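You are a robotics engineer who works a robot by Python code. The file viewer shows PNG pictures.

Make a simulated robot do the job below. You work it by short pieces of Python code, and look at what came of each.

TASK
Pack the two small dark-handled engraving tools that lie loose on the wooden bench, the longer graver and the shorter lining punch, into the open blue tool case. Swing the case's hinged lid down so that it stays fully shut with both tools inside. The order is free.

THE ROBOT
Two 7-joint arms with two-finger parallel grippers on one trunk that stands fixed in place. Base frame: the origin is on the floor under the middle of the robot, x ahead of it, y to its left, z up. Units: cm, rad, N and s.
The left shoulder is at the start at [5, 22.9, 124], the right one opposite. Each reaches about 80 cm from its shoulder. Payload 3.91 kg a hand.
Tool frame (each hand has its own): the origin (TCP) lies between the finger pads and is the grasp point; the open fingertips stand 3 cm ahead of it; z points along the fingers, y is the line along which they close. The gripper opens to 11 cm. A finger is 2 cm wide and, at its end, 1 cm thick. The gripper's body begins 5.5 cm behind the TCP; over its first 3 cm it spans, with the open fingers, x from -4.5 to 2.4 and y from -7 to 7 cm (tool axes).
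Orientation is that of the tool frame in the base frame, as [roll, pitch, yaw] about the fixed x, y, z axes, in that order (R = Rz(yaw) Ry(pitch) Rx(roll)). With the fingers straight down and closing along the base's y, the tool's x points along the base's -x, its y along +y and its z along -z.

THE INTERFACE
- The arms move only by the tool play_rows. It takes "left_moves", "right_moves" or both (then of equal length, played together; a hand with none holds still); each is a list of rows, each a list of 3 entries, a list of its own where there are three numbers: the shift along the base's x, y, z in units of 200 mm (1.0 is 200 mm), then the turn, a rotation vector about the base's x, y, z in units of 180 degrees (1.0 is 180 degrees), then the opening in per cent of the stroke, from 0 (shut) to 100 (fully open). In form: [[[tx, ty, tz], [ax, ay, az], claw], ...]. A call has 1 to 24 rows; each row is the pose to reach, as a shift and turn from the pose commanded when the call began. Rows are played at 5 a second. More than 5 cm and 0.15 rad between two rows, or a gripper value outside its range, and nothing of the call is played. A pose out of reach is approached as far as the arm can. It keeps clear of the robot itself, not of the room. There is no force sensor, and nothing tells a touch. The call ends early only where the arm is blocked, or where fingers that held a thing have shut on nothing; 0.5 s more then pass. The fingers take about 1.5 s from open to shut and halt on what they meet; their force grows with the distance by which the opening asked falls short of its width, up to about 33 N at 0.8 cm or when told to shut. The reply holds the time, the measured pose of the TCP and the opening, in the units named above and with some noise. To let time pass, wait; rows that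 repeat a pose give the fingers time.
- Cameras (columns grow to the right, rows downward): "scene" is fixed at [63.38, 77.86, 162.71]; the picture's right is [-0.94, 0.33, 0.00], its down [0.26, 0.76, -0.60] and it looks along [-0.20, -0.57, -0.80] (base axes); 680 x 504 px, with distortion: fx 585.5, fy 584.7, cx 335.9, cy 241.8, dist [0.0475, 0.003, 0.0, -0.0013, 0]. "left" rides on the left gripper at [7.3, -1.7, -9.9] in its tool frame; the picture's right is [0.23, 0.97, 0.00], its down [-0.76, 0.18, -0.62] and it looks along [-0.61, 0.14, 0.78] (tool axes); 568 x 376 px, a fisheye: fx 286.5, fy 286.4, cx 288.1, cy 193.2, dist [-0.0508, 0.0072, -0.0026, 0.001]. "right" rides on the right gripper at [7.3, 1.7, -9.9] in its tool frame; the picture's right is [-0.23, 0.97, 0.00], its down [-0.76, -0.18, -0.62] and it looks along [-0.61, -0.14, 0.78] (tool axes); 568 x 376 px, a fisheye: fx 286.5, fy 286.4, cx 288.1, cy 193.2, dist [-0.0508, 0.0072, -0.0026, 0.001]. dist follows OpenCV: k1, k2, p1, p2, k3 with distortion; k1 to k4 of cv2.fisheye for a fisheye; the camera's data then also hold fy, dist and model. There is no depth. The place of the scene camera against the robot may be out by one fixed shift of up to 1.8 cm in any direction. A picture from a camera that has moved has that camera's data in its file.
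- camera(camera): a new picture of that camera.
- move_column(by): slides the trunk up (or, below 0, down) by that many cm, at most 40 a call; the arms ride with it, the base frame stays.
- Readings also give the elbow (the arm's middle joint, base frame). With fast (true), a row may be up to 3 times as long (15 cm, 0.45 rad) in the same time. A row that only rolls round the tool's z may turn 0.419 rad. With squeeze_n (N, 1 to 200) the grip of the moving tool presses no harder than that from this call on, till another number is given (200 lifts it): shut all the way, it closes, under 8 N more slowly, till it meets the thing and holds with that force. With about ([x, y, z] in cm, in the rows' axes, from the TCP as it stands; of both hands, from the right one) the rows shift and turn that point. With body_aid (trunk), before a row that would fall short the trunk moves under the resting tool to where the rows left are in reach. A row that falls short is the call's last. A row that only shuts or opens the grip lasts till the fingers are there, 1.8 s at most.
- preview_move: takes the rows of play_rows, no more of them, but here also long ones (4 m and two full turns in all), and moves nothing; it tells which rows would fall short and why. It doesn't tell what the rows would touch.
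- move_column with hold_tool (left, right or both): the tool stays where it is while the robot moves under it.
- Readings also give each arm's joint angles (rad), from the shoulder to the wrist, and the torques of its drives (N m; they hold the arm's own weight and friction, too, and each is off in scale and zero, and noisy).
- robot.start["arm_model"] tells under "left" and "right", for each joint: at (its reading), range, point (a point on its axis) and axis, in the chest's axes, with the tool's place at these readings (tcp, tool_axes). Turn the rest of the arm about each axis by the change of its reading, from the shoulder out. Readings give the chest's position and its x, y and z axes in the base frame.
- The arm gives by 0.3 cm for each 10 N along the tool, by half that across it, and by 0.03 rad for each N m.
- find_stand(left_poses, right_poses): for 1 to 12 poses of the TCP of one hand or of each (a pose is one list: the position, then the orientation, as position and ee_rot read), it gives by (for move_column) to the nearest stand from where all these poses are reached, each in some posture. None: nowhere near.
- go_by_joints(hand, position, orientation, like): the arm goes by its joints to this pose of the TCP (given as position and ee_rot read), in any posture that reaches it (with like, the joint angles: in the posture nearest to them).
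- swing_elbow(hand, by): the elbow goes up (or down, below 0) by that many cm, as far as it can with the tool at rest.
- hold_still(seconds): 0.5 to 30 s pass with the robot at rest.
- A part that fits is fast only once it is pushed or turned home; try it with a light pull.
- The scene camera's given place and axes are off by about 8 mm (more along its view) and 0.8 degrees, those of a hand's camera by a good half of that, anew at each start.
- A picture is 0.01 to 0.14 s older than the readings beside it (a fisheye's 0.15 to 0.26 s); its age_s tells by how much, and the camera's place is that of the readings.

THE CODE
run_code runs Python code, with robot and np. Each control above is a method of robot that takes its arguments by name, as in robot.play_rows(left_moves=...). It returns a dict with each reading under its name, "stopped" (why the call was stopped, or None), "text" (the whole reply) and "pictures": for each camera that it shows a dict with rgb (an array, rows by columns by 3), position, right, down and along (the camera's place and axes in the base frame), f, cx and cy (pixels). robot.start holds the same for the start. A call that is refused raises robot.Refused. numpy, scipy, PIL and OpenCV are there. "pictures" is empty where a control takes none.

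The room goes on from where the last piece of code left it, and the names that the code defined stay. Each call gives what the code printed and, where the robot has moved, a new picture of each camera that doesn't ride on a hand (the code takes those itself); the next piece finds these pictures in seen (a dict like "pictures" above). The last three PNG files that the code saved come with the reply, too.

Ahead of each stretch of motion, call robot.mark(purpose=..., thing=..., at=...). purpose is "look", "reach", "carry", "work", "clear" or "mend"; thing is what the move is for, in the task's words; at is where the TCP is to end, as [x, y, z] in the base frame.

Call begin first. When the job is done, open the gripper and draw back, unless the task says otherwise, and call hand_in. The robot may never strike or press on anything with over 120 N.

Request:
begin()

```text
The code runs in /workdir/runs/start0.
clock: 0.0
left_position: [37.88, 39.13, 118.3]
left_ee_rot: [3.142, 0.001, -3.142]
left_grip_width: 11.02
left_joint angles: [-0.211, 2.037, 0.349, 1.892, 2.037, -1.529, 0.445]
left_joint torques: [6.87, 8.62, 5.61, -3.25, 0.01, -0.12, -0.02]
left_elbow: [10.11, 50.29, 137.9]
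right_position: [40.81, 8.25, 113.93]
right_ee_rot: [-3.141, -0.001, -3.141]
right_grip_width: 11.01
right_joint angles: [1.761, 0.01, -1.504, 1.45, -1.389, 1.66, -1.686]
right_joint torques: [13.19, 1.04, 5.34, 0.17, 0.03, 0.19, -0.17]
right_elbow: [35.43, -21.17, 129.92]
trunk travel left (down, up): [-46.0, 4.3]
chest position: [0.09, 0.06, 123.99]
chest axes: [[1.0, -0.0002, 0.0], [0.0002, 1.0, 0.0], [0.0, 0.0, 1.0]]
at 0 s; pictures: scene
```

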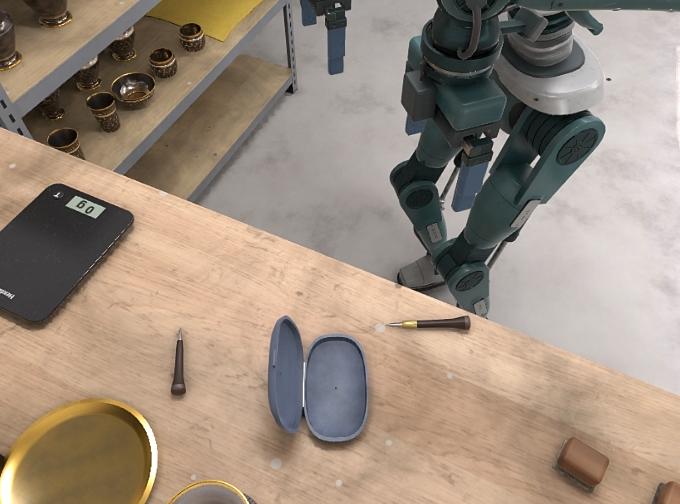

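```python
import numpy as np, cv2
from PIL import Image
print(robot.start.keys())
print(robot.start['arm_model'])
P={}
for c in ['scene','left','right']:
    r=robot.camera(camera=c)
    p=r['pictures'][c]
    P[c]=p
    print(c,{k:v for k,v in p.items() if k!='rgb'})
    im=Image.fromarray(p['rgb']); im=im.resize((im.width*2,im.height*2),Image.LANCZOS); im.save(f'{c}0.png')
print(r['text'])
```

```text
dict_keys(['stopped', 'text', 'clock', 'left_position', 'left_ee_rot', 'left_grip_width', 'left_joint angles', 'left_joint torques', 'left_elbow', 'right_position', 'right_ee_rot', 'right_grip_width', 'right_joint angles', 'right_joint torques', 'right_elbow', 'trunk travel left (down, up)', 'chest position', 'chest axes', 'pictures', 'arm_model'])
{'left': {'at': [-0.21084, 2.03767, 0.34941, 1.89246, 2.0375, -1.52821, 0.44419], 'range': [[-1.15192, 2.96706], [-0.40143, 2.56563], [-2.56563, 2.56563], [0.03491, 2.51327], [-2.86234, 2.86234], [-2.00713, 2.00713], [-3.00197, 3.00197]], 'point': [[5.0, 16.46, 0.0], [5.0, 22.9, 0.0], [5.88, 31.21, 4.09], [9.88, 50.28, 13.85], [19.35, 47.76, 14.34], [37.76, 39.02, 13.49], [37.76, 39.02, 7.99]], 'axis': [[0.0, -1.0, 0.0], [0.9779, 0.0, -0.2092], [-0.0942, -0.893, -0.4401], [0.1592, 0.4228, -0.8921], [-0.9026, 0.4285, 0.042], [-0.4289, -0.9033, -0.0004], [-0.0007, -0.0001, 1.0]], 'slides': [False, False, False, False, False, False, False], 'tcp': [37.77, 39.02, -5.51], 'tool_axes': [[-1.0, -0.001, -0.0007], [-0.001, 1.0, 0.0001], [0.0007, 0.0001, -1.0]]}, 'right': {'at': [1.76016, 0.01012, -1.50517, 1.45107, -1.39015, 1.65911, -1.68599], 'range': [[-1.15192, 2.96706], [-0.40143, 2.56563], [-2.56563, 2.56563], [0.03491, 2.51327], [-2.86234, 2.86234], [-2.00713, 2.00713], [-3.00197, 3.00197]], 'point': [[5.0, -16.46, 0.0], [5.0, -22.9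, 0.0], [14.13, -22.99, 1.75], [35.44, -21.22, 5.97], [38.49, -11.98, 7.17], [40.84, 8.21, 8.98], [40.84, 8.21, 3.48]], 'axis': [[0.0, -1.0, 0.0], [0.1883, 0.0, -0.9821], [0.9821, -0.0102, 0.1883], [-0.1885, -0.0655, 0.9799], [0.1149, 0.9895, 0.0883], [-0.9933, 0.1153, 0.0], [0.0, 0.0001, -1.0]], 'slides': [False, False, False, False, False, False, False], 'tcp': [40.84, 8.21, -10.02], 'tool_axes': [[-1.0, 0.0003, 0.0], [0.0003, 1.0, 0.0001], [0.0, 0.0001, -1.0]]}}
scene {'position': array([ 63.38,  77.86, 162.71]), 'right': array([-0.9444,  0.3289,  0.    ]), 'down': array([ 0.2634,  0.7563, -0.5988]), 'along': array([-0.1969, -0.5655, -0.8009]), 'f': 585.5, 'cx': 335.9, 'cy': 241.8, 'fy': 584.7, 'dist': array([ 0.0475,  0.003 ,  0.    , -0.0013,  0.    ]), 'model': 'radial', 'age_s': 0.097}
left {'position': array([ 30.44,  37.33, 128.51]), 'right': array([-2.294e-01,  9.733e-01,  1.000e-04]), 'down': array([0.7613, 0.1794, 0.6232]), 'along': array([ 0.6065,  0.143 , -0.782 ]), 'f': 286.5, 'cx': 288.1, 'cy': 193.2, 'fy': 286.4, 'dist': array([-0.0508,  0.0072, -0.0026,  0.001 ]), 'model': 'fisheye', 'age_s': 0.183}
right {'position': array([ 33.52,   9.97, 123.79]), 'right': array([ 2.277e-01,  9.737e-01, -1.000e-04]), 'down': array([ 0.7615, -0.178 ,  0.6232]), 'along': array([ 0.6067, -0.1419, -0.7821]), 'f': 286.5, 'cx': 288.1, 'cy': 193.2, 'fy': 286.4, 'dist': array([-0.0508,  0.0072, -0.0026,  0.001 ]), 'model': 'fisheye', 'age_s': 0.206}
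taken
at 0 s; pictures: scene0.png, left0.png, right0.png
```

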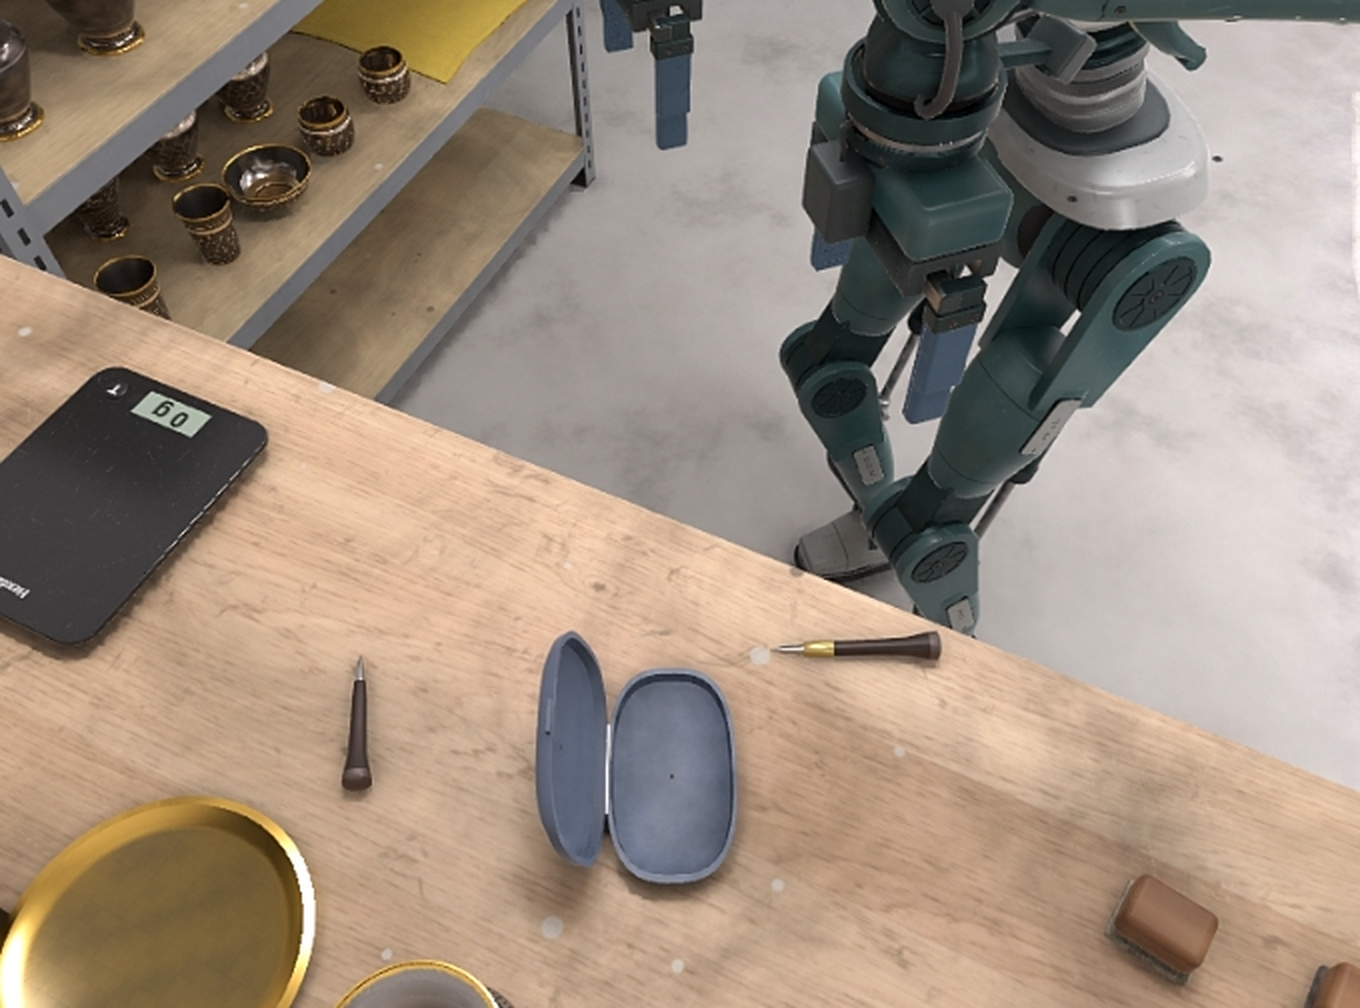

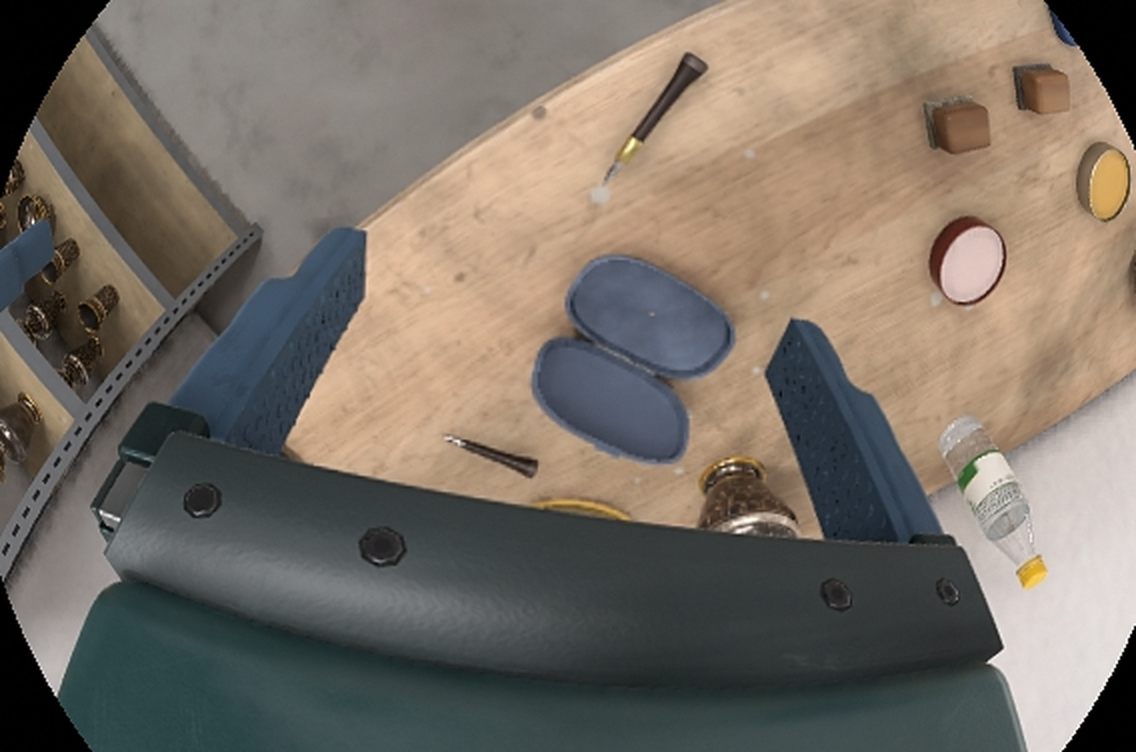

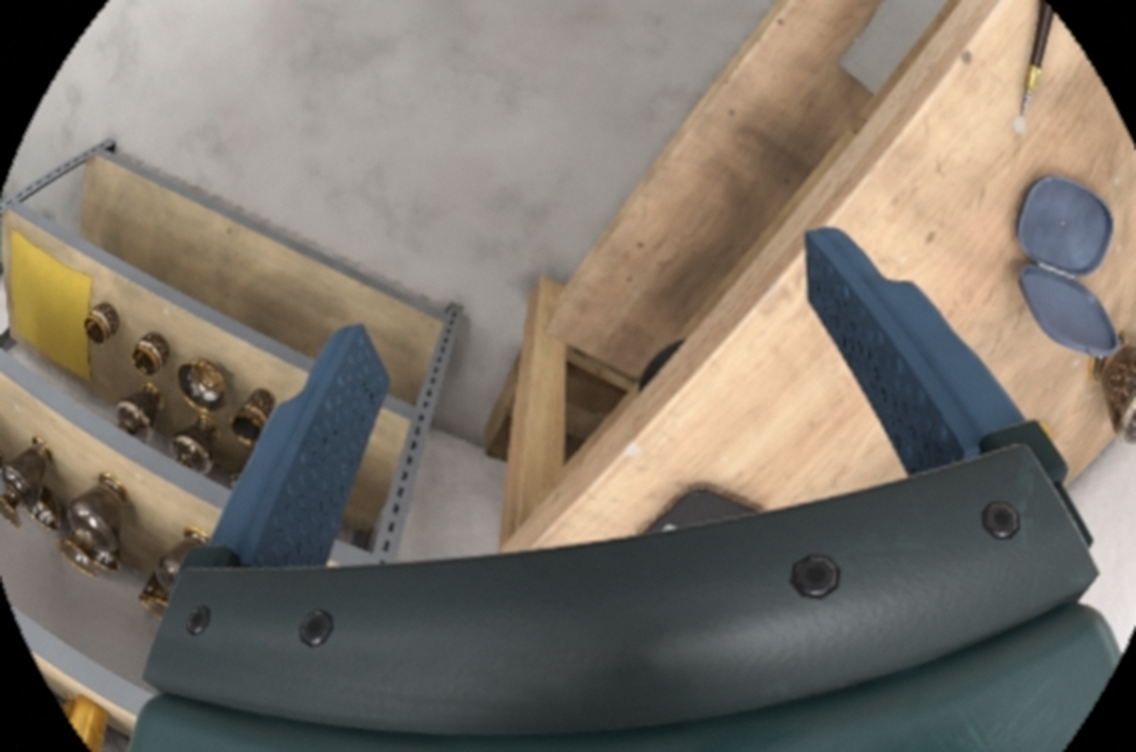

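```python
def Kof(p): return np.array([[p['f'],0,p['cx']],[0,p['fy'],p['cy']],[0,0,1.]])
def Rof(p): return np.array([p['right'],p['down'],p['along']]).T
def ray(p,uv):
    pts=np.array(uv,float).reshape(-1,1,2)
    if p['model']=='fisheye': n=cv2.fisheye.undistortPoints(pts,Kof(p),np.array(p['dist'],float))
    else: n=cv2.undistortPoints(pts,Kof(p),np.array(p['dist'],float))
    n=n.reshape(-1,2); d=np.c_[n,np.ones(len(n))]@Rof(p).T
    d/=np.linalg.norm(d,axis=1)[:,None]
    return d if np.ndim(uv)>1 else d[0]
def proj(p,X):
    X=np.array(X,float); Y=(X.reshape(-1,3)-p['position'])@Rof(p)
    if p['model']=='fisheye': u,_=cv2.fisheye.projectPoints(Y.reshape(-1,1,3),np.zeros(3),np.zeros(3),Kof(p),np.array(p['dist'],float))
    else: u,_=cv2.projectPoints(Y.reshape(-1,1,3),np.zeros(3),np.zeros(3),Kof(p),np.array(p['dist'],float))
    u=u.reshape(-1,2)
    return u if X.ndim>1 else u[0]
def onz(p,uv,z):
    d=ray(p,uv); t=(z-p['position'][2])/d[...,2]
    return p['position']+d*np.array(t)[...,None]
def tri(obs):
    A=np.zeros((3,3));b=np.zeros(3);L=[]
    for p,uv in obs:
        d=ray(p,uv);M=np.eye(3)-np.outer(d,d);A+=M;b+=M@p['position'];L.append((M,p['position']))
    X=np.linalg.solve(A,b)
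    return X,[round(float(np.linalg.norm(M@(X-o))),2) for M,o in L]
from PIL import ImageDraw
def crop(p,box,s,name,pts=None,step=10):
    im=Image.fromarray(p['rgb']).crop(box); im=im.resize((im.width*s,im.height*s),Image.BICUBIC)
    d=ImageDraw.Draw(im)
    for x in range((box[0]//step+1)*step,box[2],step):
        X=(x-box[0]+.5)*s; d.line([(X,0),(X,8)],fill='red'); d.text((X+1,8),str(x),fill='red')
    for y in range((box[1]//step+1)*step,box[3],step):
        Y=(y-box[1]+.5)*s; d.line([(0,Y),(8,Y)],fill='red'); d.text((9,Y-4),str(y),fill='red')
    if pts is not None:
        for u,v in np.array(pts).reshape(-1,2):
            X=(u-box[0]+.5)*s;Y=(v-box[1]+.5)*s
            d.ellipse([X-2,Y-2,X+2,Y+2],fill='lime')
    im.save(name)
np.set_printoptions(precision=2,suppress=True)
crop(P['scene'],(250,290,490,470),5,'a.png')
crop(P['left'],(200,10,400,250),5,'b.png')
crop(P['right'],(440,0,568,200),6,'c.png')
```

```text
at 0 s; pictures: a.png, b.png, c.png
```

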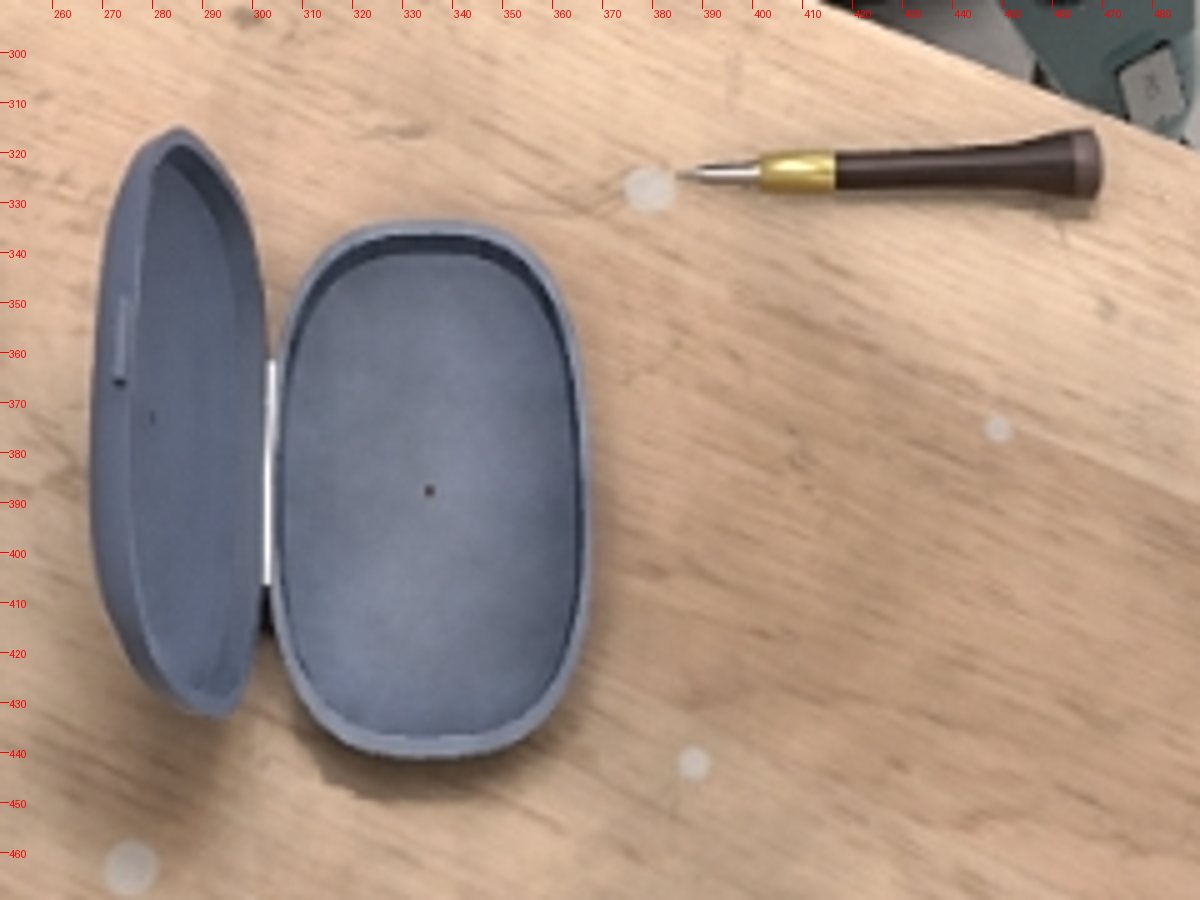

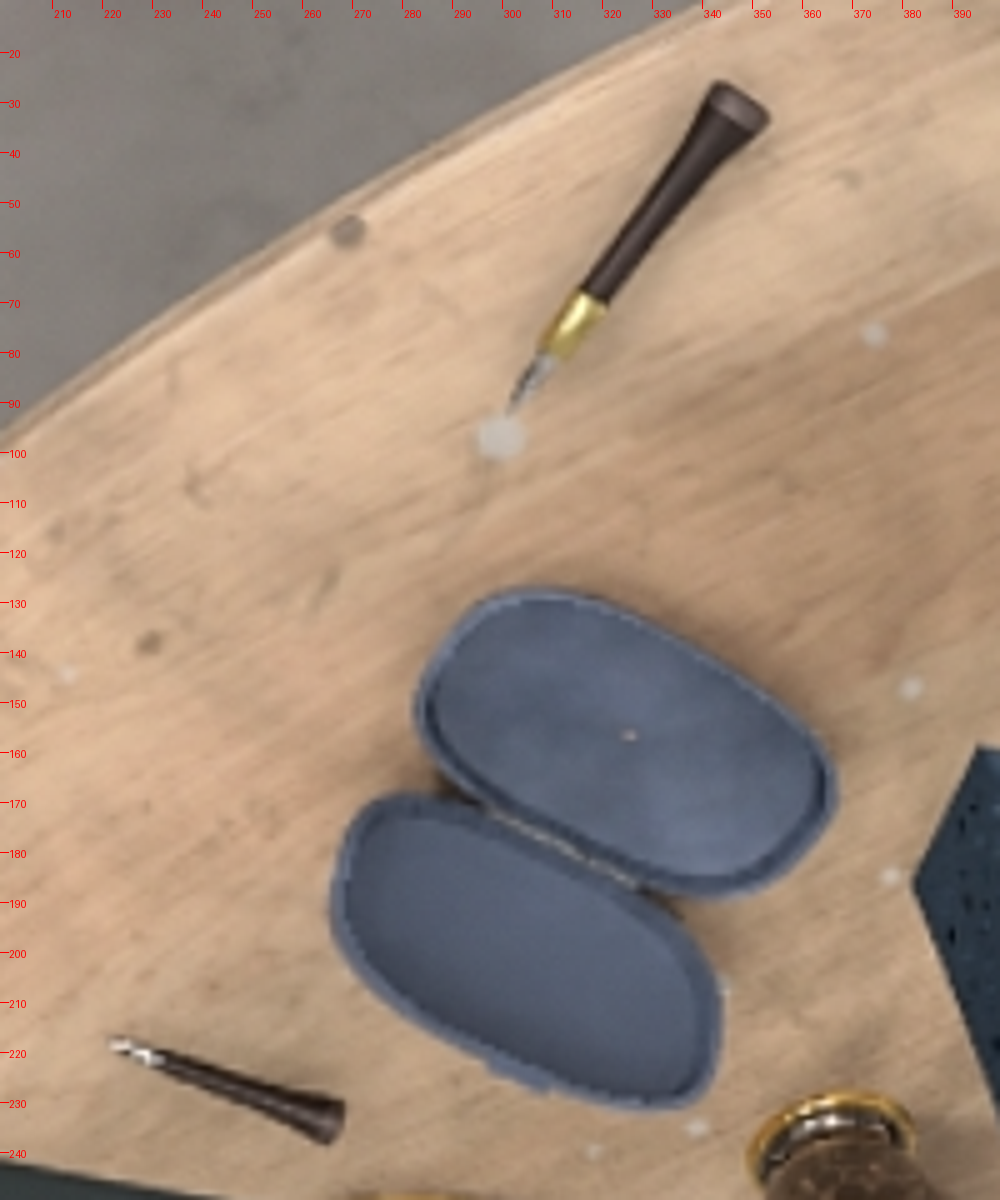

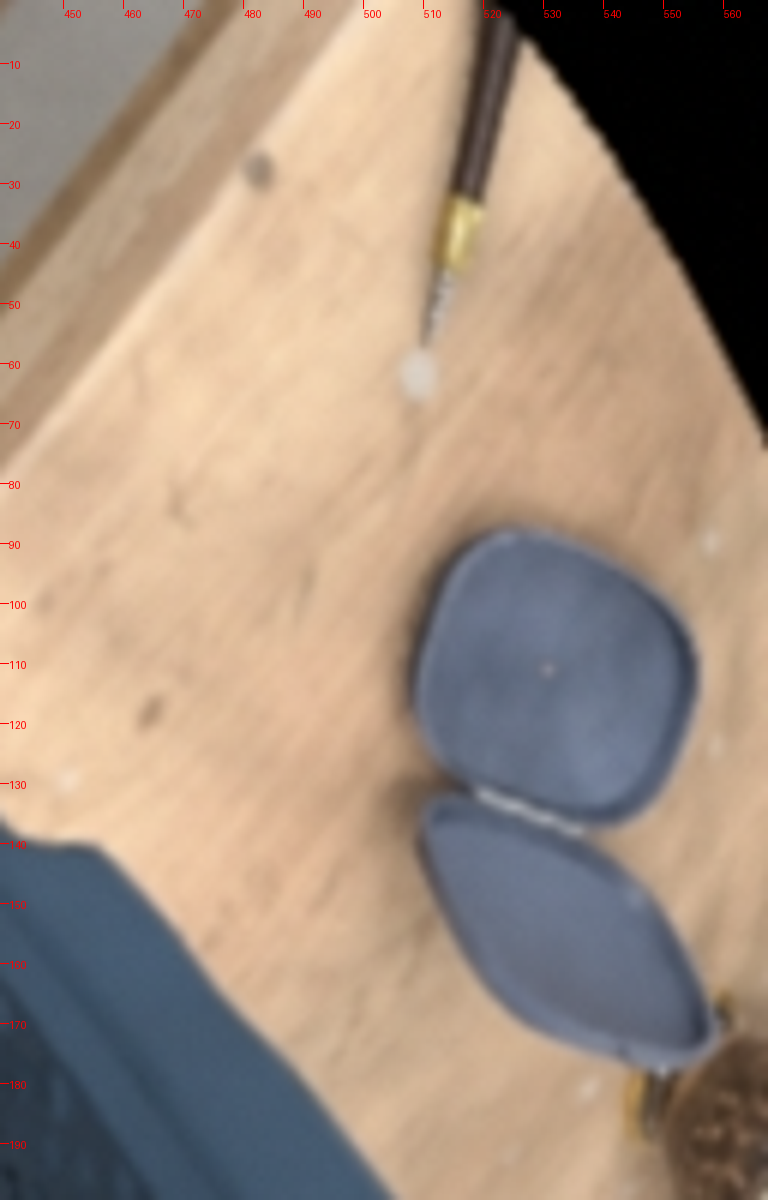

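```python
S,L,Rr=P['scene'],P['left'],P['right']
F={'A':[(379.6,327.3),(299.8,97.0),(509.2,61.8)],
'B':[(397.8,285.5),(269,55.8),(482.6,27.8)],
'C':[(449.3,375.3),(374.4,76.4),None],
'D':[(388.3,442.2),(381.9,147.0),(558,89.8)],
'E':[(338.5,483),(378,184.6),(559,123.8)],
'F':[(299.5,293),(229.5,138),(464.5,118.3)],
'G':[(284,282.5),(213,144.3),(450.7,129.3)],
'ctr':[(335.5,387.6),(325.5,156.5),(530.9,111)],
'h1':[(304,361.7),(297.5,172),(519,131.5)],
'h2':[(303,406.3),(327,186.5),(536.5,138)],
'gfer':[(416.5,323.7),(318.3,69),(517,32.6)],
'gfer2':[(401.6,324),(310.3,80.5),(514.7,44)],
'gtip':[(385,324.3),(301.3,92),(510.3,57)],
'gend':[(470,322),(348.5,28.5),None],
'ptip':[(180.3,327),(221,217.6),None],
'pend':[(178,395),(267.5,234.3),None],
'tab1':[(274.5,349),(297.5,222.5),None],
'tab2':[(273.5,365.5),(309.5,227.5),None],
}
for k,v in F.items():
    o=[(p,u) for p,u in zip([S,L,Rr],v) if u]
    print(k,*tri(o),tri(o[:2])[0],tri(o[1:])[0] if len(o)>2 else '')
crop(S,(150,270,320,410),6,'a.png')
crop(S,(100,380,400,504),4,'b.png')
```

```text
A [43.79 42.14 88.55] [0.53, 0.21, 0.34] [43.95 42.   88.18] [43.47 42.15 88.8 ]
B [38.59 36.46 88.57] [0.53, 0.2, 0.35] [38.72 36.26 88.08] [38.3  36.5  88.83]
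C [37.69 51.81 88.18] [0.35, 0.35] [37.69 51.81 88.18] 
D [48.68 57.53 88.47] [0.61, 0.29, 0.37] [48.86 57.47 88.13] [48.26 57.39 88.81]
E [56.18 60.08 88.46] [0.63, 0.31, 0.38] [56.39 60.01 88.11] [55.64 59.87 88.85]
F [52.95 32.96 88.51] [0.5, 0.24, 0.31] [53.15 32.71 88.08] [52.58 33.03 88.76]
G [54.62 30.41 88.48] [0.48, 0.21, 0.33] [54.84 30.12 88.06] [54.21 30.47 88.77]
ctr [52.67 48.75 88.84] [0.59, 0.25, 0.39] [52.9  48.62 88.45] [52.19 48.64 89.22]
h1 [55.68 44.67 90.37] [0.63, 0.25, 0.39] [55.91 44.54 90.14] [55.29 44.74 90.51]
h2 [57.56 50.38 90.27] [0.65, 0.31, 0.41] [57.81 50.24 89.88] [57.   50.27 90.62]
gfer [38.74 43.53 89.12] [0.53, 0.16, 0.38] [38.9  43.41 88.74] [38.45 43.5  89.43]
gfer2 [40.72 42.9  89.1 ] [0.58, 0.16, 0.43] [40.91 42.77 88.69] [40.38 42.87 89.45]
gtip [42.91 42.1  88.84] [0.58, 0.24, 0.36] [43.08 41.96 88.44] [42.58 42.13 89.08]
gend [31.79 45.77 89.18] [0.26, 0.26] [31.79 45.77 89.18] 
ptip [70.79 32.91 88.53] [0.38, 0.38] [70.79 32.91 88.53] 
pend [72.84 42.8  88.76] [0.26, 0.26] [72.84 42.8  88.76] 
tab1 [59.62 45.34 97.92] [0.36, 0.36] [59.62 45.34 97.92] 
tab2 [60.29 47.39 97.9 ] [0.39, 0.39] [60.29 47.39 97.9 ]
at 0 s; pictures: a.png, b.png
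```

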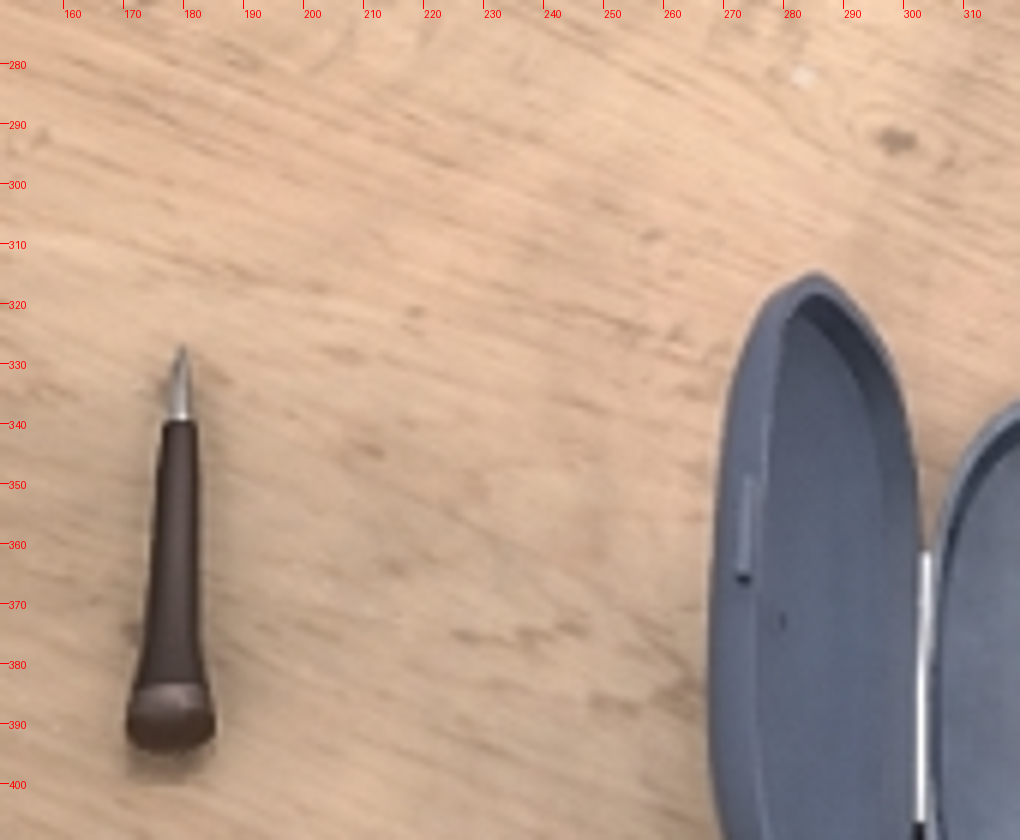

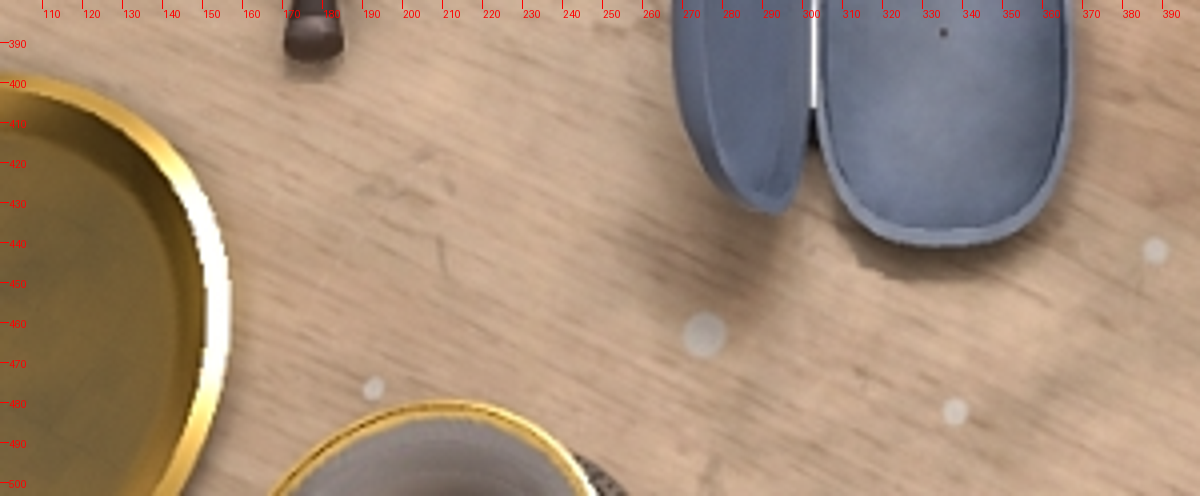

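```python
from scipy.spatial.transform import Rotation as Ro
from scipy.optimize import least_squares
def rpy(e): return Ro.from_euler('xyz',e).as_matrix()
st=robot.start
views={'S':dict(p=S,cam='scene',Rt=np.eye(3)),'L0':dict(p=L,cam='left',Rt=rpy(st['left_ee_rot'])),'R0':dict(p=Rr,cam='right',Rt=rpy(st['right_ee_rot']))}
OBS={k:{n:u for n,u in zip(['S','L0','R0'],v) if u} for k,v in F.items()}
OBS['H']={'S':(192.8,476.5),'L0':(318.3,239.7)}
OBS['I']={'S':(163.3,193.3),'R0':(316,224.5)}
TABLE=set('ABCDEFGI')
def corr(v,e):
    p=dict(v['p']);Rt=v['Rt']
    p['position']=p['position']+Rt@e[:3]
    M=Ro.from_rotvec(Rt@e[3:]).as_matrix()@Rof(p)
    p['right'],p['down'],p['along']=M.T
    return p
CI={'scene':0,'left':1,'right':2}
def bundle(skip=(),verbose=True):
    ks=[k for k in OBS if k not in skip and len(OBS[k])>1]
    X0=np.array([tri([(views[n]['p'],u) for n,u in OBS[k].items()])[0] for k in ks])
    def res(x,det=False):
        E=x[:18].reshape(3,6);zt=x[18];X=x[19:].reshape(-1,3)
        C={n:corr(v,E[CI[v['cam']]]) for n,v in views.items()}
        r=[];D={}
        for k,Xk in zip(ks,X):
            for n,u in OBS[k].items():
                e=proj(C[n],Xk)-u; r+=list(e/0.6); D.setdefault(k,{})[n]=np.round(e,1).tolist()
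            if k in TABLE: r.append((Xk[2]-zt)/0.02)
        r+=list(E[0,:3]/0.9)+list(E[0,3:]/0.01)
        for i in (1,2): r+=list(E[i,:3]/0.3)+list(E[i,3:]/0.006)
        return (C,D) if det else np.array(r)
    s=least_squares(res,np.r_[np.zeros(18),88.5,X0.ravel()],loss='soft_l1',f_scale=1.5)
    C,D=res(s.x,True);X=dict(zip(ks,s.x[19:].reshape(-1,3)))
    cov=np.linalg.inv(s.jac.T@s.jac)
    if verbose:
        print('E',s.x[:18].reshape(3,6)*[1,1,1,57.3,57.3,57.3],'zt',s.x[18],'+-',cov[18,18]**.5)
        for k in ks: print(k,X[k],D[k])
    return C,X,s.x[18],s.x[:18].reshape(3,6)
C,X,zt,E=bundle(skip=('H',))
am=st['arm_model']['left']
q0=np.array(am['at']);AX=np.array(am['axis']);AX/=np.linalg.norm(AX,axis=1)[:,None];PT=np.array(am['point']);RG=np.array(am['range'])
def fk(q,chest=(0.09,0.06,124.0)):
    Rm=np.eye(3);t=np.array(chest,float);pts=[]
    for i in range(7):
        pts.append(Rm@PT[i]+t)
        Ri=Ro.from_rotvec(AX[i]*(q[i]-q0[i])).as_matrix()
        t=t+Rm@(PT[i]-Ri@PT[i]);Rm=Rm@Ri
    return Rm@np.array(am['tcp'])+t,Rm@np.array(am['tool_axes']).T,np.array(pts)
for q4 in [0.035,0.13,0.3,0.4,0.5,0.6,0.7]:
    q=q0.copy();q[3]=q4;_,_,pts=fk(q);print(q4,np.linalg.norm(pts[5]-pts[1]))
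```

```text
E [[-1.    0.34 -0.11 -0.08 -0.08  0.24]
 [ 0.02 -0.01 -0.18 -0.08 -0.01  0.16]
 [-0.12 -0.02  0.16 -0.08  0.03  0.11]] zt 88.64797110160198 +- 0.520126474542207
A [43.6  42.19 88.65] {'S': [-0.1, 0.1], 'L0': [-0.1, -0.1], 'R0': [0.1, -0.1]}
B [38.41 36.52 88.65] {'S': [0.1, 0.0], 'L0': [0.0, 0.2], 'R0': [-0.1, -0.1]}
C [37.4  51.95 88.65] {'S': [-0.0, -0.0], 'L0': [0.0, -0.0]}
D [48.48 57.55 88.65] {'S': [0.1, -0.0], 'L0': [-0.2, 0.2], 'R0': [0.2, -0.1]}
E [55.94 60.07 88.65] {'S': [0.0, -0.1], 'L0': [-0.0, 0.3], 'R0': [0.1, -0.2]}
F [52.7  32.99 88.65] {'S': [-0.1, 0.0], 'L0': [0.0, 0.2], 'R0': [-0.1, -0.3]}
G [54.35 30.43 88.65] {'S': [-0.1, -0.1], 'L0': [0.2, -0.0], 'R0': [-0.1, -0.0]}
ctr [52.45 48.77 88.96] {'S': [0.0, -0.0], 'L0': [0.1, 0.1], 'R0': [-0.1, -0.0]}
h1 [55.43 44.66 90.52] {'S': [0.3, 0.3], 'L0': [-0.6, -0.2], 'R0': [0.2, 0.4]}
h2 [57.32 50.36 90.39] {'S': [0.3, 0.1], 'L0': [-0.2, 0.3], 'R0': [-0.2, 0.0]}
gfer [38.58 43.6  89.2 ] {'S': [-0.1, -0.0], 'L0': [0.1, -0.2], 'R0': [0.0, 0.1]}
gfer2 [40.55 42.96 89.18] {'S': [0.1, -0.0], 'L0': [0.1, -0.2], 'R0': [-0.1, 0.4]}
gtip [42.73 42.15 88.95] {'S': [0.2, 0.1], 'L0': [-0.3, 0.2], 'R0': [0.0, -0.0]}
gend [31.53 45.95 89.6 ] {'S': [-0.4, -0.1], 'L0': [0.3, -0.3]}
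ptip [70.2  33.12 88.99] {'S': [0.2, 0.2], 'L0': [-0.3, 0.2]}
pend [72.21 43.   89.18] {'S': [-0.3, -0.3], 'L0': [0.7, -0.4]}
tab1 [59.08 45.48 98.32] {'S': [-0.1, -0.1], 'L0': [0.1, -0.1]}
tab2 [59.75 47.51 98.3 ] {'S': [0.0, 0.0], 'L0': [-0.0, 0.0]}
I [68.53  6.71 88.65] {'S': [-0.1, -0.1], 'R0': [0.1, -0.1]}
0.035 61.0692949634054
0.13 61.139404790834526
0.3 60.92081966892274
0.4 60.58657854198773
0.5 60.10094449293255
0.6 59.46513238141248
0.7 58.68073280310733
at 0 s; pictures: none, as the robot has not moved
```

```python
def ortho(p,z,x0,x1,y0,y1,s=20):
    xs=np.arange(x0,x1,1/s);ys=np.arange(y1,y0,-1/s)
    G=np.stack(list(np.meshgrid(xs,ys))+[np.full((len(ys),len(xs)),z)],-1)
    uv=proj(p,G.reshape(-1,3)).reshape(len(ys),len(xs),2).astype(np.float32)
    im=Image.fromarray(cv2.remap(p['rgb'],uv[...,0],uv[...,1],cv2.INTER_CUBIC))
    d=ImageDraw.Draw(im);stp=5 if s<30 else 1
    for x in range(int(np.ceil(x0/stp)*stp),int(x1),stp):
        d.text(((x-x0)*s,0),str(x),fill='red')
        for y in range(int(np.ceil(y0/stp)*stp),int(y1),stp):
            d.ellipse([(x-x0)*s-1,(y1-y)*s-1,(x-x0)*s+1,(y1-y)*s+1],fill='red')
    for y in range(int(np.ceil(y0/stp)*stp),int(y1),stp): d.text((0,(y1-y)*s),str(y),fill='red')
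    return im
ortho(C['S'],zt+0.6,25,90,20,70,16).save('a.png')
ortho(C['L0'],zt+0.6,25,90,20,75,16).save('b.png')
for z in [90.2,90.45,90.7]:
    print(z,onz(C['S'],[(336,333.3),(335.5,441.3),(303.8,386),(368,386),(336,336.3),(335.5,436.3),(306.4,386),(365.6,386)],z)[:,:2].tolist())
# fit rim
rimS=np.array([(430,220),(350,232),(298,282),(278,380),(272,500),(277,620),(310,710),(370,752),(430,759),(500,750),(560,700),(587,600),(592,480),(584,350),(556,268),(500,228)])/5+[249.5,289.5]
rimL=np.array([(540,586),(470,608),(425,665),(413,715),(435,768),(480,803),(670,894),(720,899),(780,875),(825,825),(839,785),(825,735),(770,682),(690,630),(610,596)])/5+[199.5,9.5]
rimR=np.array([(520,525),(470,543),(430,605),(414,690),(428,755),(460,786),(620,826),(660,795),(690,735),(699,670),(675,610),(620,562),(570,535)])/6+[439.5,-.5]
def rimres(x):
    cx,cy,z,th,a,b,n=x;r=[]
    for v,uv in [('S',rimS),('L0',rimL),('R0',rimR)]:
        Q=onz(C[v],uv,z)[:,:2]-[cx,cy]
        u=Q@[np.cos(th),np.sin(th)];w=Q@[np.sin(th),-np.cos(th)]
        r+=list((1-1/((abs(u/a)**n+abs(w/b)**n)**(1/n)))*np.hypot(u,w))
    return np.array(r)
s=least_squares(rimres,[52.4,48.8,90.4,1.25,7.5,4.1,3]);print(s.x,np.degrees(s.x[3]),s.fun.std())
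```

```text
90.2 [[50.011161538563, 41.83747447974296], [54.85912657913953, 55.78094767670895], [56.45337891359048, 47.70844414823195], [48.5598993338629, 50.43270668105828], [50.16095677305907, 42.27385274132889], [54.66240156956519, 55.20605772783182], [56.13396927503043, 47.819143001449405], [48.85510191389484, 50.3312518504406]]
90.45 [[50.05389032346851, 41.96303319645201], [54.88511413965288, 55.85835612590522], [56.47386112580916, 47.813728952114275], [48.60763968671854, 50.52858393146539], [50.20316827790736, 42.397904535785834], [54.68906847027618, 55.28545141445336], [56.15555448786636, 47.92404553476538], [48.901822859103746, 50.42747944951376]]
90.7 [[50.09661910837401, 42.08859191316105], [54.91110170016623, 55.935764575101494], [56.49434333802784, 47.91901375599659], [48.655380039574176, 50.624461181872505], [50.24537978275564, 42.52195633024278], [54.715735370987176, 55.3648451010749], [56.17713970070229, 48.02894806808136], [48.94854380431265, 50.52370704858693]]
[52.42 48.74 90.14  1.25  7.37  4.31  2.82] 71.51210053294105 0.1144563548613467
at 0 s; pictures: a.png, b.png
```

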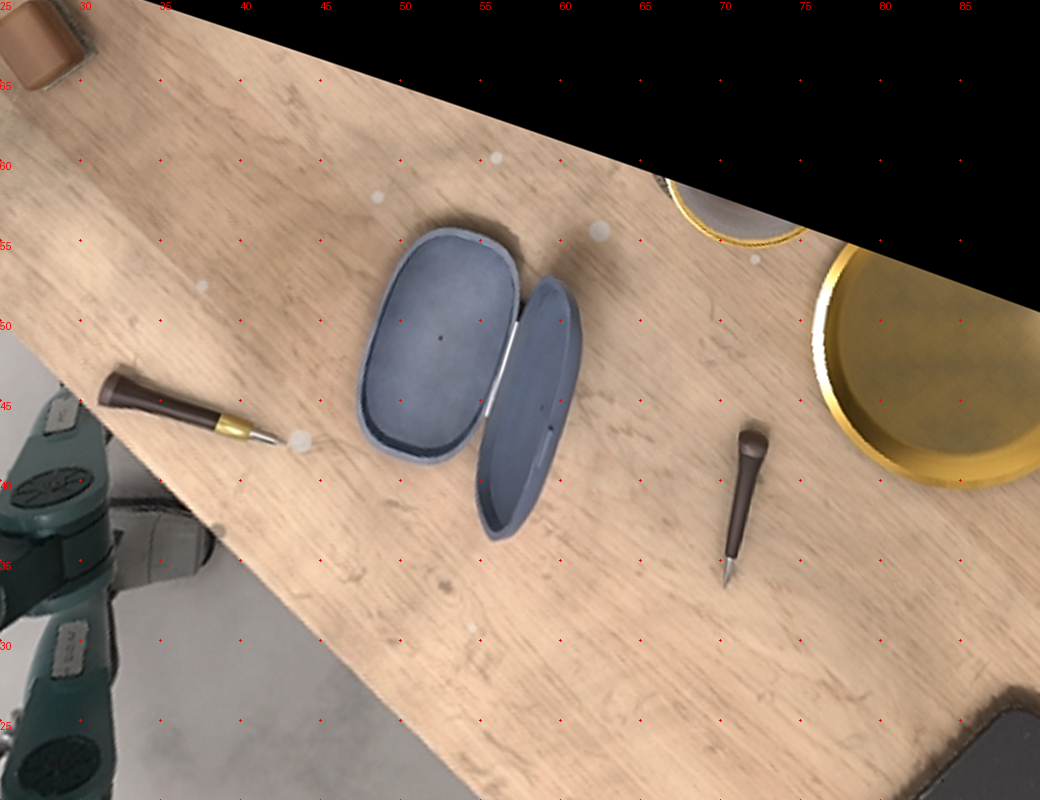

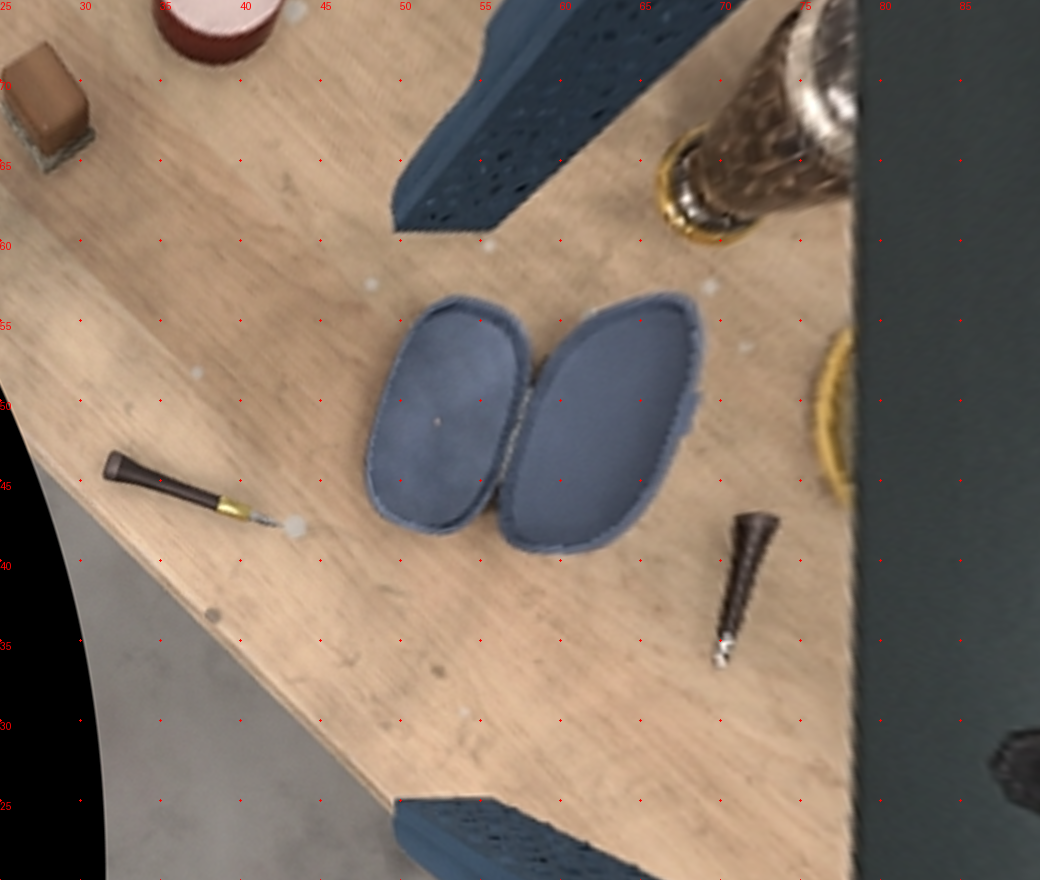

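```python
Z=np.array([0,0,1.])
def dirv(deg): return np.array([np.cos(np.radians(deg)),np.sin(np.radians(deg)),0])
def frame(head,alpha=0,beta=0):
    a=dirv(head);n=np.cross(-Z,a)
    R0=np.array([a,n,-Z]).T
    R1=Ro.from_rotvec(n*np.radians(alpha)).as_matrix()@R0
    return Ro.from_rotvec(-a*np.radians(beta)).as_matrix()@R1
def pose(p,Rm): return [float(v) for v in p]+[float(v) for v in Ro.from_matrix(Rm).as_euler('xyz')]
print(frame(78.5,40,10))
for head,al,be in [(78.5,0,0),(78.5,45,0),(72,45,0),(68.5,45,0),(66,45,0),(63.5,45,0),(63.5,40,0),(58.5,40,0),(68.5,45,5)]:
    Rm=frame(head,al,be);p=np.array([71.4,39,zt+0.1])-Rm@[-1,0,3]
    w=p-19*Rm[:,2]
    try: r=robot.find_stand(left_poses=[pose(p,Rm)]);t=r['text']
    except Exception as e: t=str(e)
    print(head,al,be,p,w,round(np.hypot(w[0]-5.09,w[1]-22.96),2),t)
Rt=views['L0']['Rt'];tp=np.array(st['left_position'])
tips=np.array([[sx,sy*5.51,z] for sx in(1,-1) for sy in (1,-1) for z in (3,0)])
print((L['position']-tp)@Rt)
uv=proj(L,tp+tips@Rt.T);print(uv)
crop(L,(120,100,220,210),8,'a.png',uv);crop(L,(360,140,460,250),8,'b.png',uv)
box=np.array([[x,y,z] for x in(-4.5,2.4) for y in(-7,7) for z in(-5.5,-8.5)])
crop(S,(370,0,540,230),4,'c.png',proj(C['S'],tp+np.r_[box,tips]@Rt.T))
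```

```text
[[ 0.04  0.97  0.26]
 [ 0.77 -0.2   0.6 ]
 [ 0.63  0.17 -0.75]]
78.5 0 0 [71.6  39.98 91.75] [ 71.6   39.98 110.75] 68.65 by: None
78.5 45 0 [71.12 37.61 91.58] [ 68.44  24.45 105.01] 63.37 by: None
72 45 0 [70.96 37.66 91.58] [ 66.81  24.88 105.01] 61.75 by: None
68.5 45 0 [70.88 37.68 91.58] [ 65.96  25.18 105.01] 60.91 by: None
66 45 0 [70.82 37.71 91.58] [ 65.36  25.43 105.01] 60.32 by: None
63.5 45 0 [70.77 37.73 91.58] [ 64.77  25.71 105.01] 59.75 by: None
63.5 40 0 [70.88 37.96 91.69] [ 65.43  27.03 106.24] 60.48 by: None
58.5 40 0 [70.79 38.01 91.69] [ 64.41  27.6  106.24] 59.5 by: None
68.5 45 5 [70.65 37.77 91.57] [ 64.64  25.7  104.95] 59.61 by: None
[  7.43  -1.81 -10.22]
[[388.05 157.44]
 [404.81 190.12]
 [189.63 115.97]
 [169.81 143.78]
 [374.74 184.95]
 [387.64 219.63]
 [187.62 148.49]
 [170.11 180.38]]
at 0 s; pictures: scene, a.png, b.png, c.png
```

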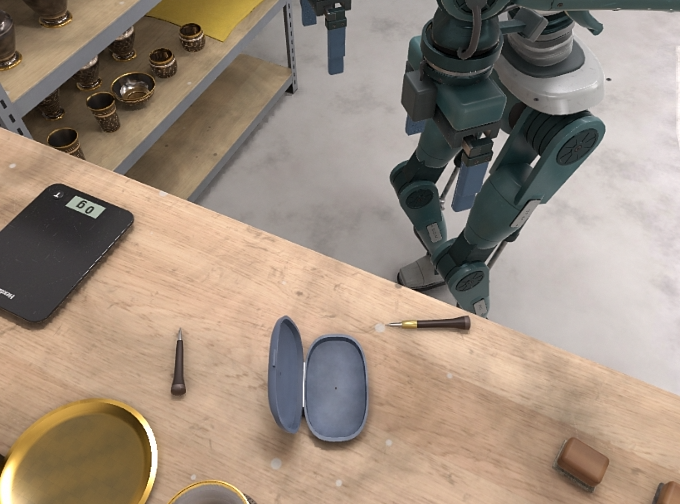

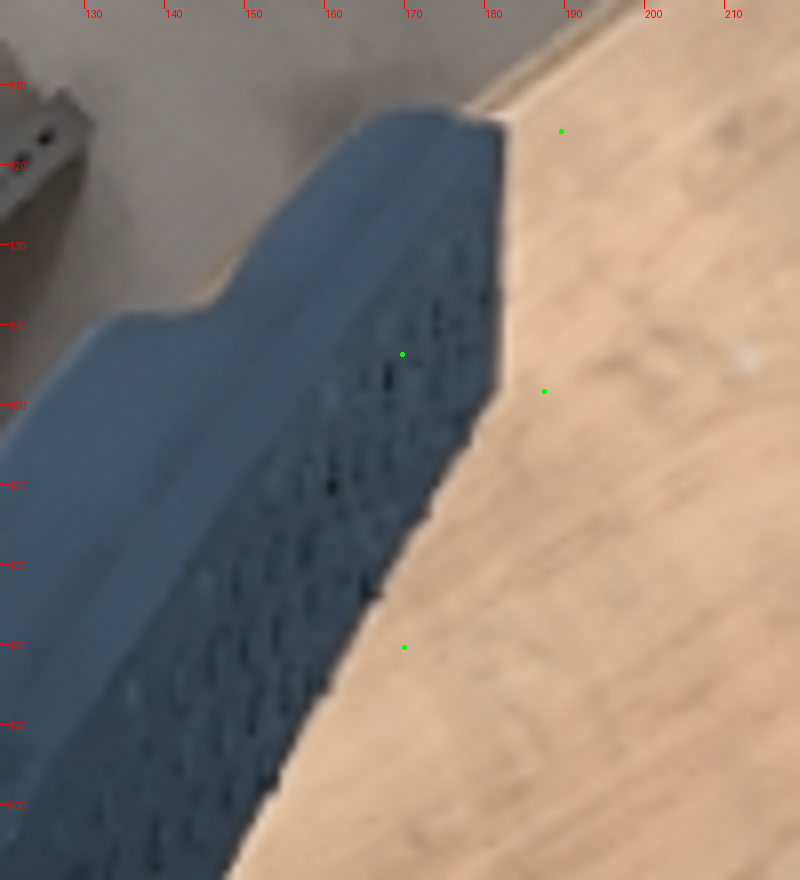

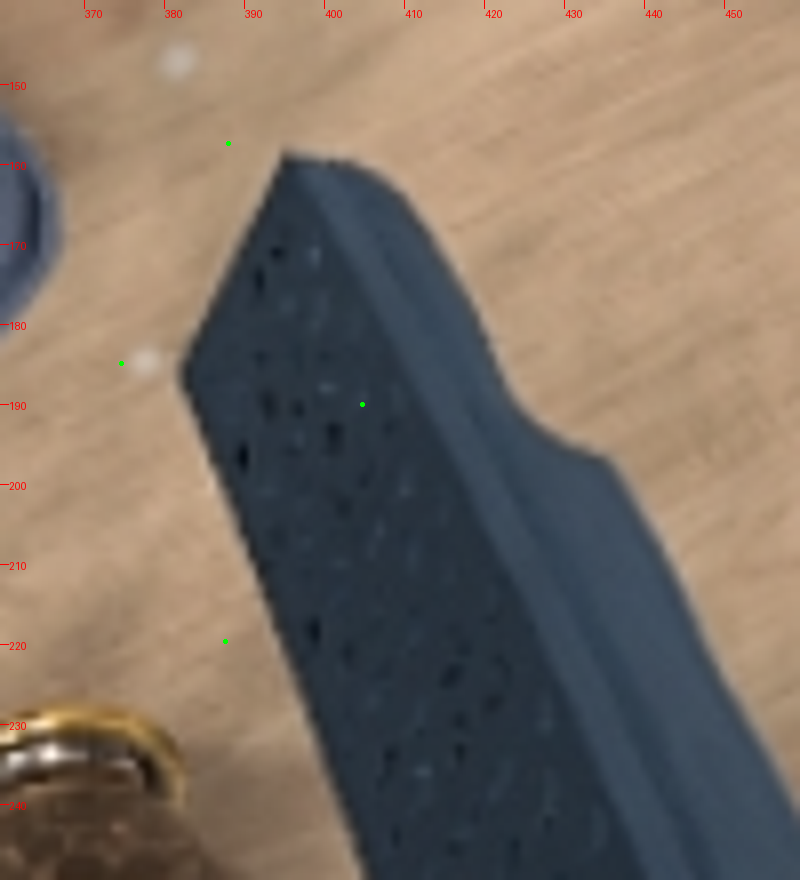

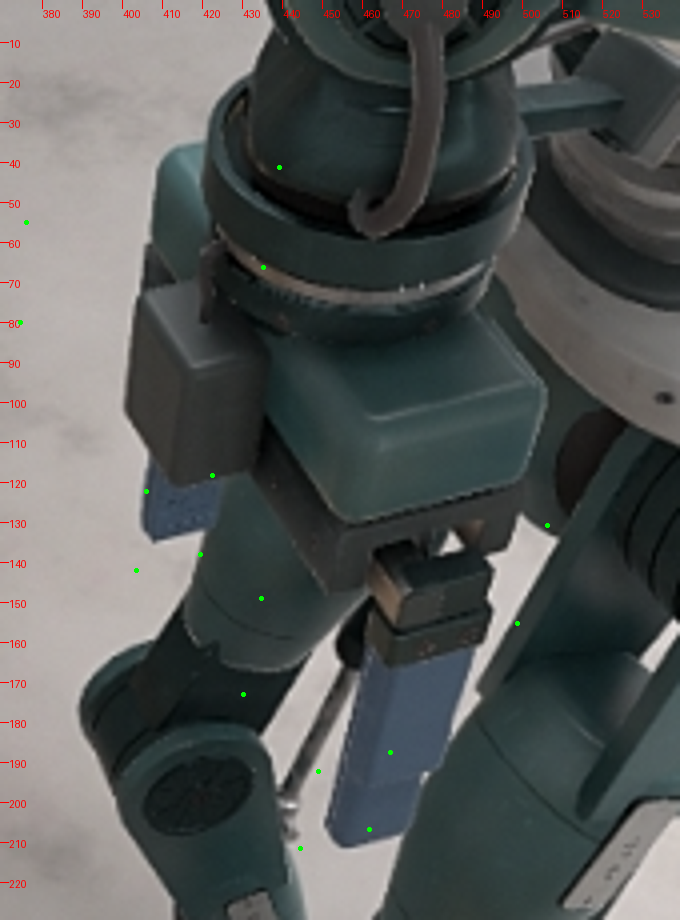

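```python
import time
t0=time.time()
for head,al in [(63.5,45),(78.5,0),(15,45)]:
  Rm=frame(head,al,0)
  for rad in [50,55,57,58,59,60]:
    w=np.array([5.09,22.96,0])+rad*dirv(5)+[0,0,105.]
    p=w+19*Rm[:,2]
    print(head,al,rad,p,robot.find_stand(left_poses=[pose(p,Rm)])['text'],round(time.time()-t0,1))
crop(Rr,(130,140,230,240),8,'a.png');crop(Rr,(380,95,480,195),8,'b.png')
crop(S,(290,0,370,90),10,'c.png')
r=robot.camera(camera='left');print(r.keys(),r['pictures']['left']['position'])
```

```text
63.5 45 50 [60.89 39.34 91.56] by: -20.0 0.1
63.5 45 55 [65.88 39.78 91.56] by: -20.0 0.1
63.5 45 57 [67.87 39.95 91.56] by: -20.0 0.2
63.5 45 58 [68.86 40.04 91.56] by: None 0.2
63.5 45 59 [69.86 40.13 91.56] by: None 0.3
63.5 45 60 [70.86 40.21 91.56] by: None 0.3
78.5 0 50 [54.9  27.32 86.  ] by: -20.0 0.4
78.5 0 55 [59.88 27.75 86.  ] by: -20.0 0.4
78.5 0 57 [61.87 27.93 86.  ] by: -20.0 0.5
78.5 0 58 [62.87 28.02 86.  ] by: None 0.5
78.5 0 59 [63.87 28.1  86.  ] by: None 0.6
78.5 0 60 [64.86 28.19 86.  ] by: None 0.6
15 45 50 [67.88 30.8  91.56] by: -20.0 0.6
15 45 55 [72.86 31.23 91.56] by: -20.0 0.7
15 45 57 [74.85 31.41 91.56] by: -20.0 0.8
15 45 58 [75.85 31.49 91.56] by: None 0.8
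15 45 59 [76.84 31.58 91.56] by: None 0.9
15 45 60 [77.84 31.67 91.56] by: None 0.9
dict_keys(['stopped', 'text', 'taken', 'pictures']) [ 30.44  37.33 128.51]
at 0 s; pictures: scene, a.png, b.png, c.png
```

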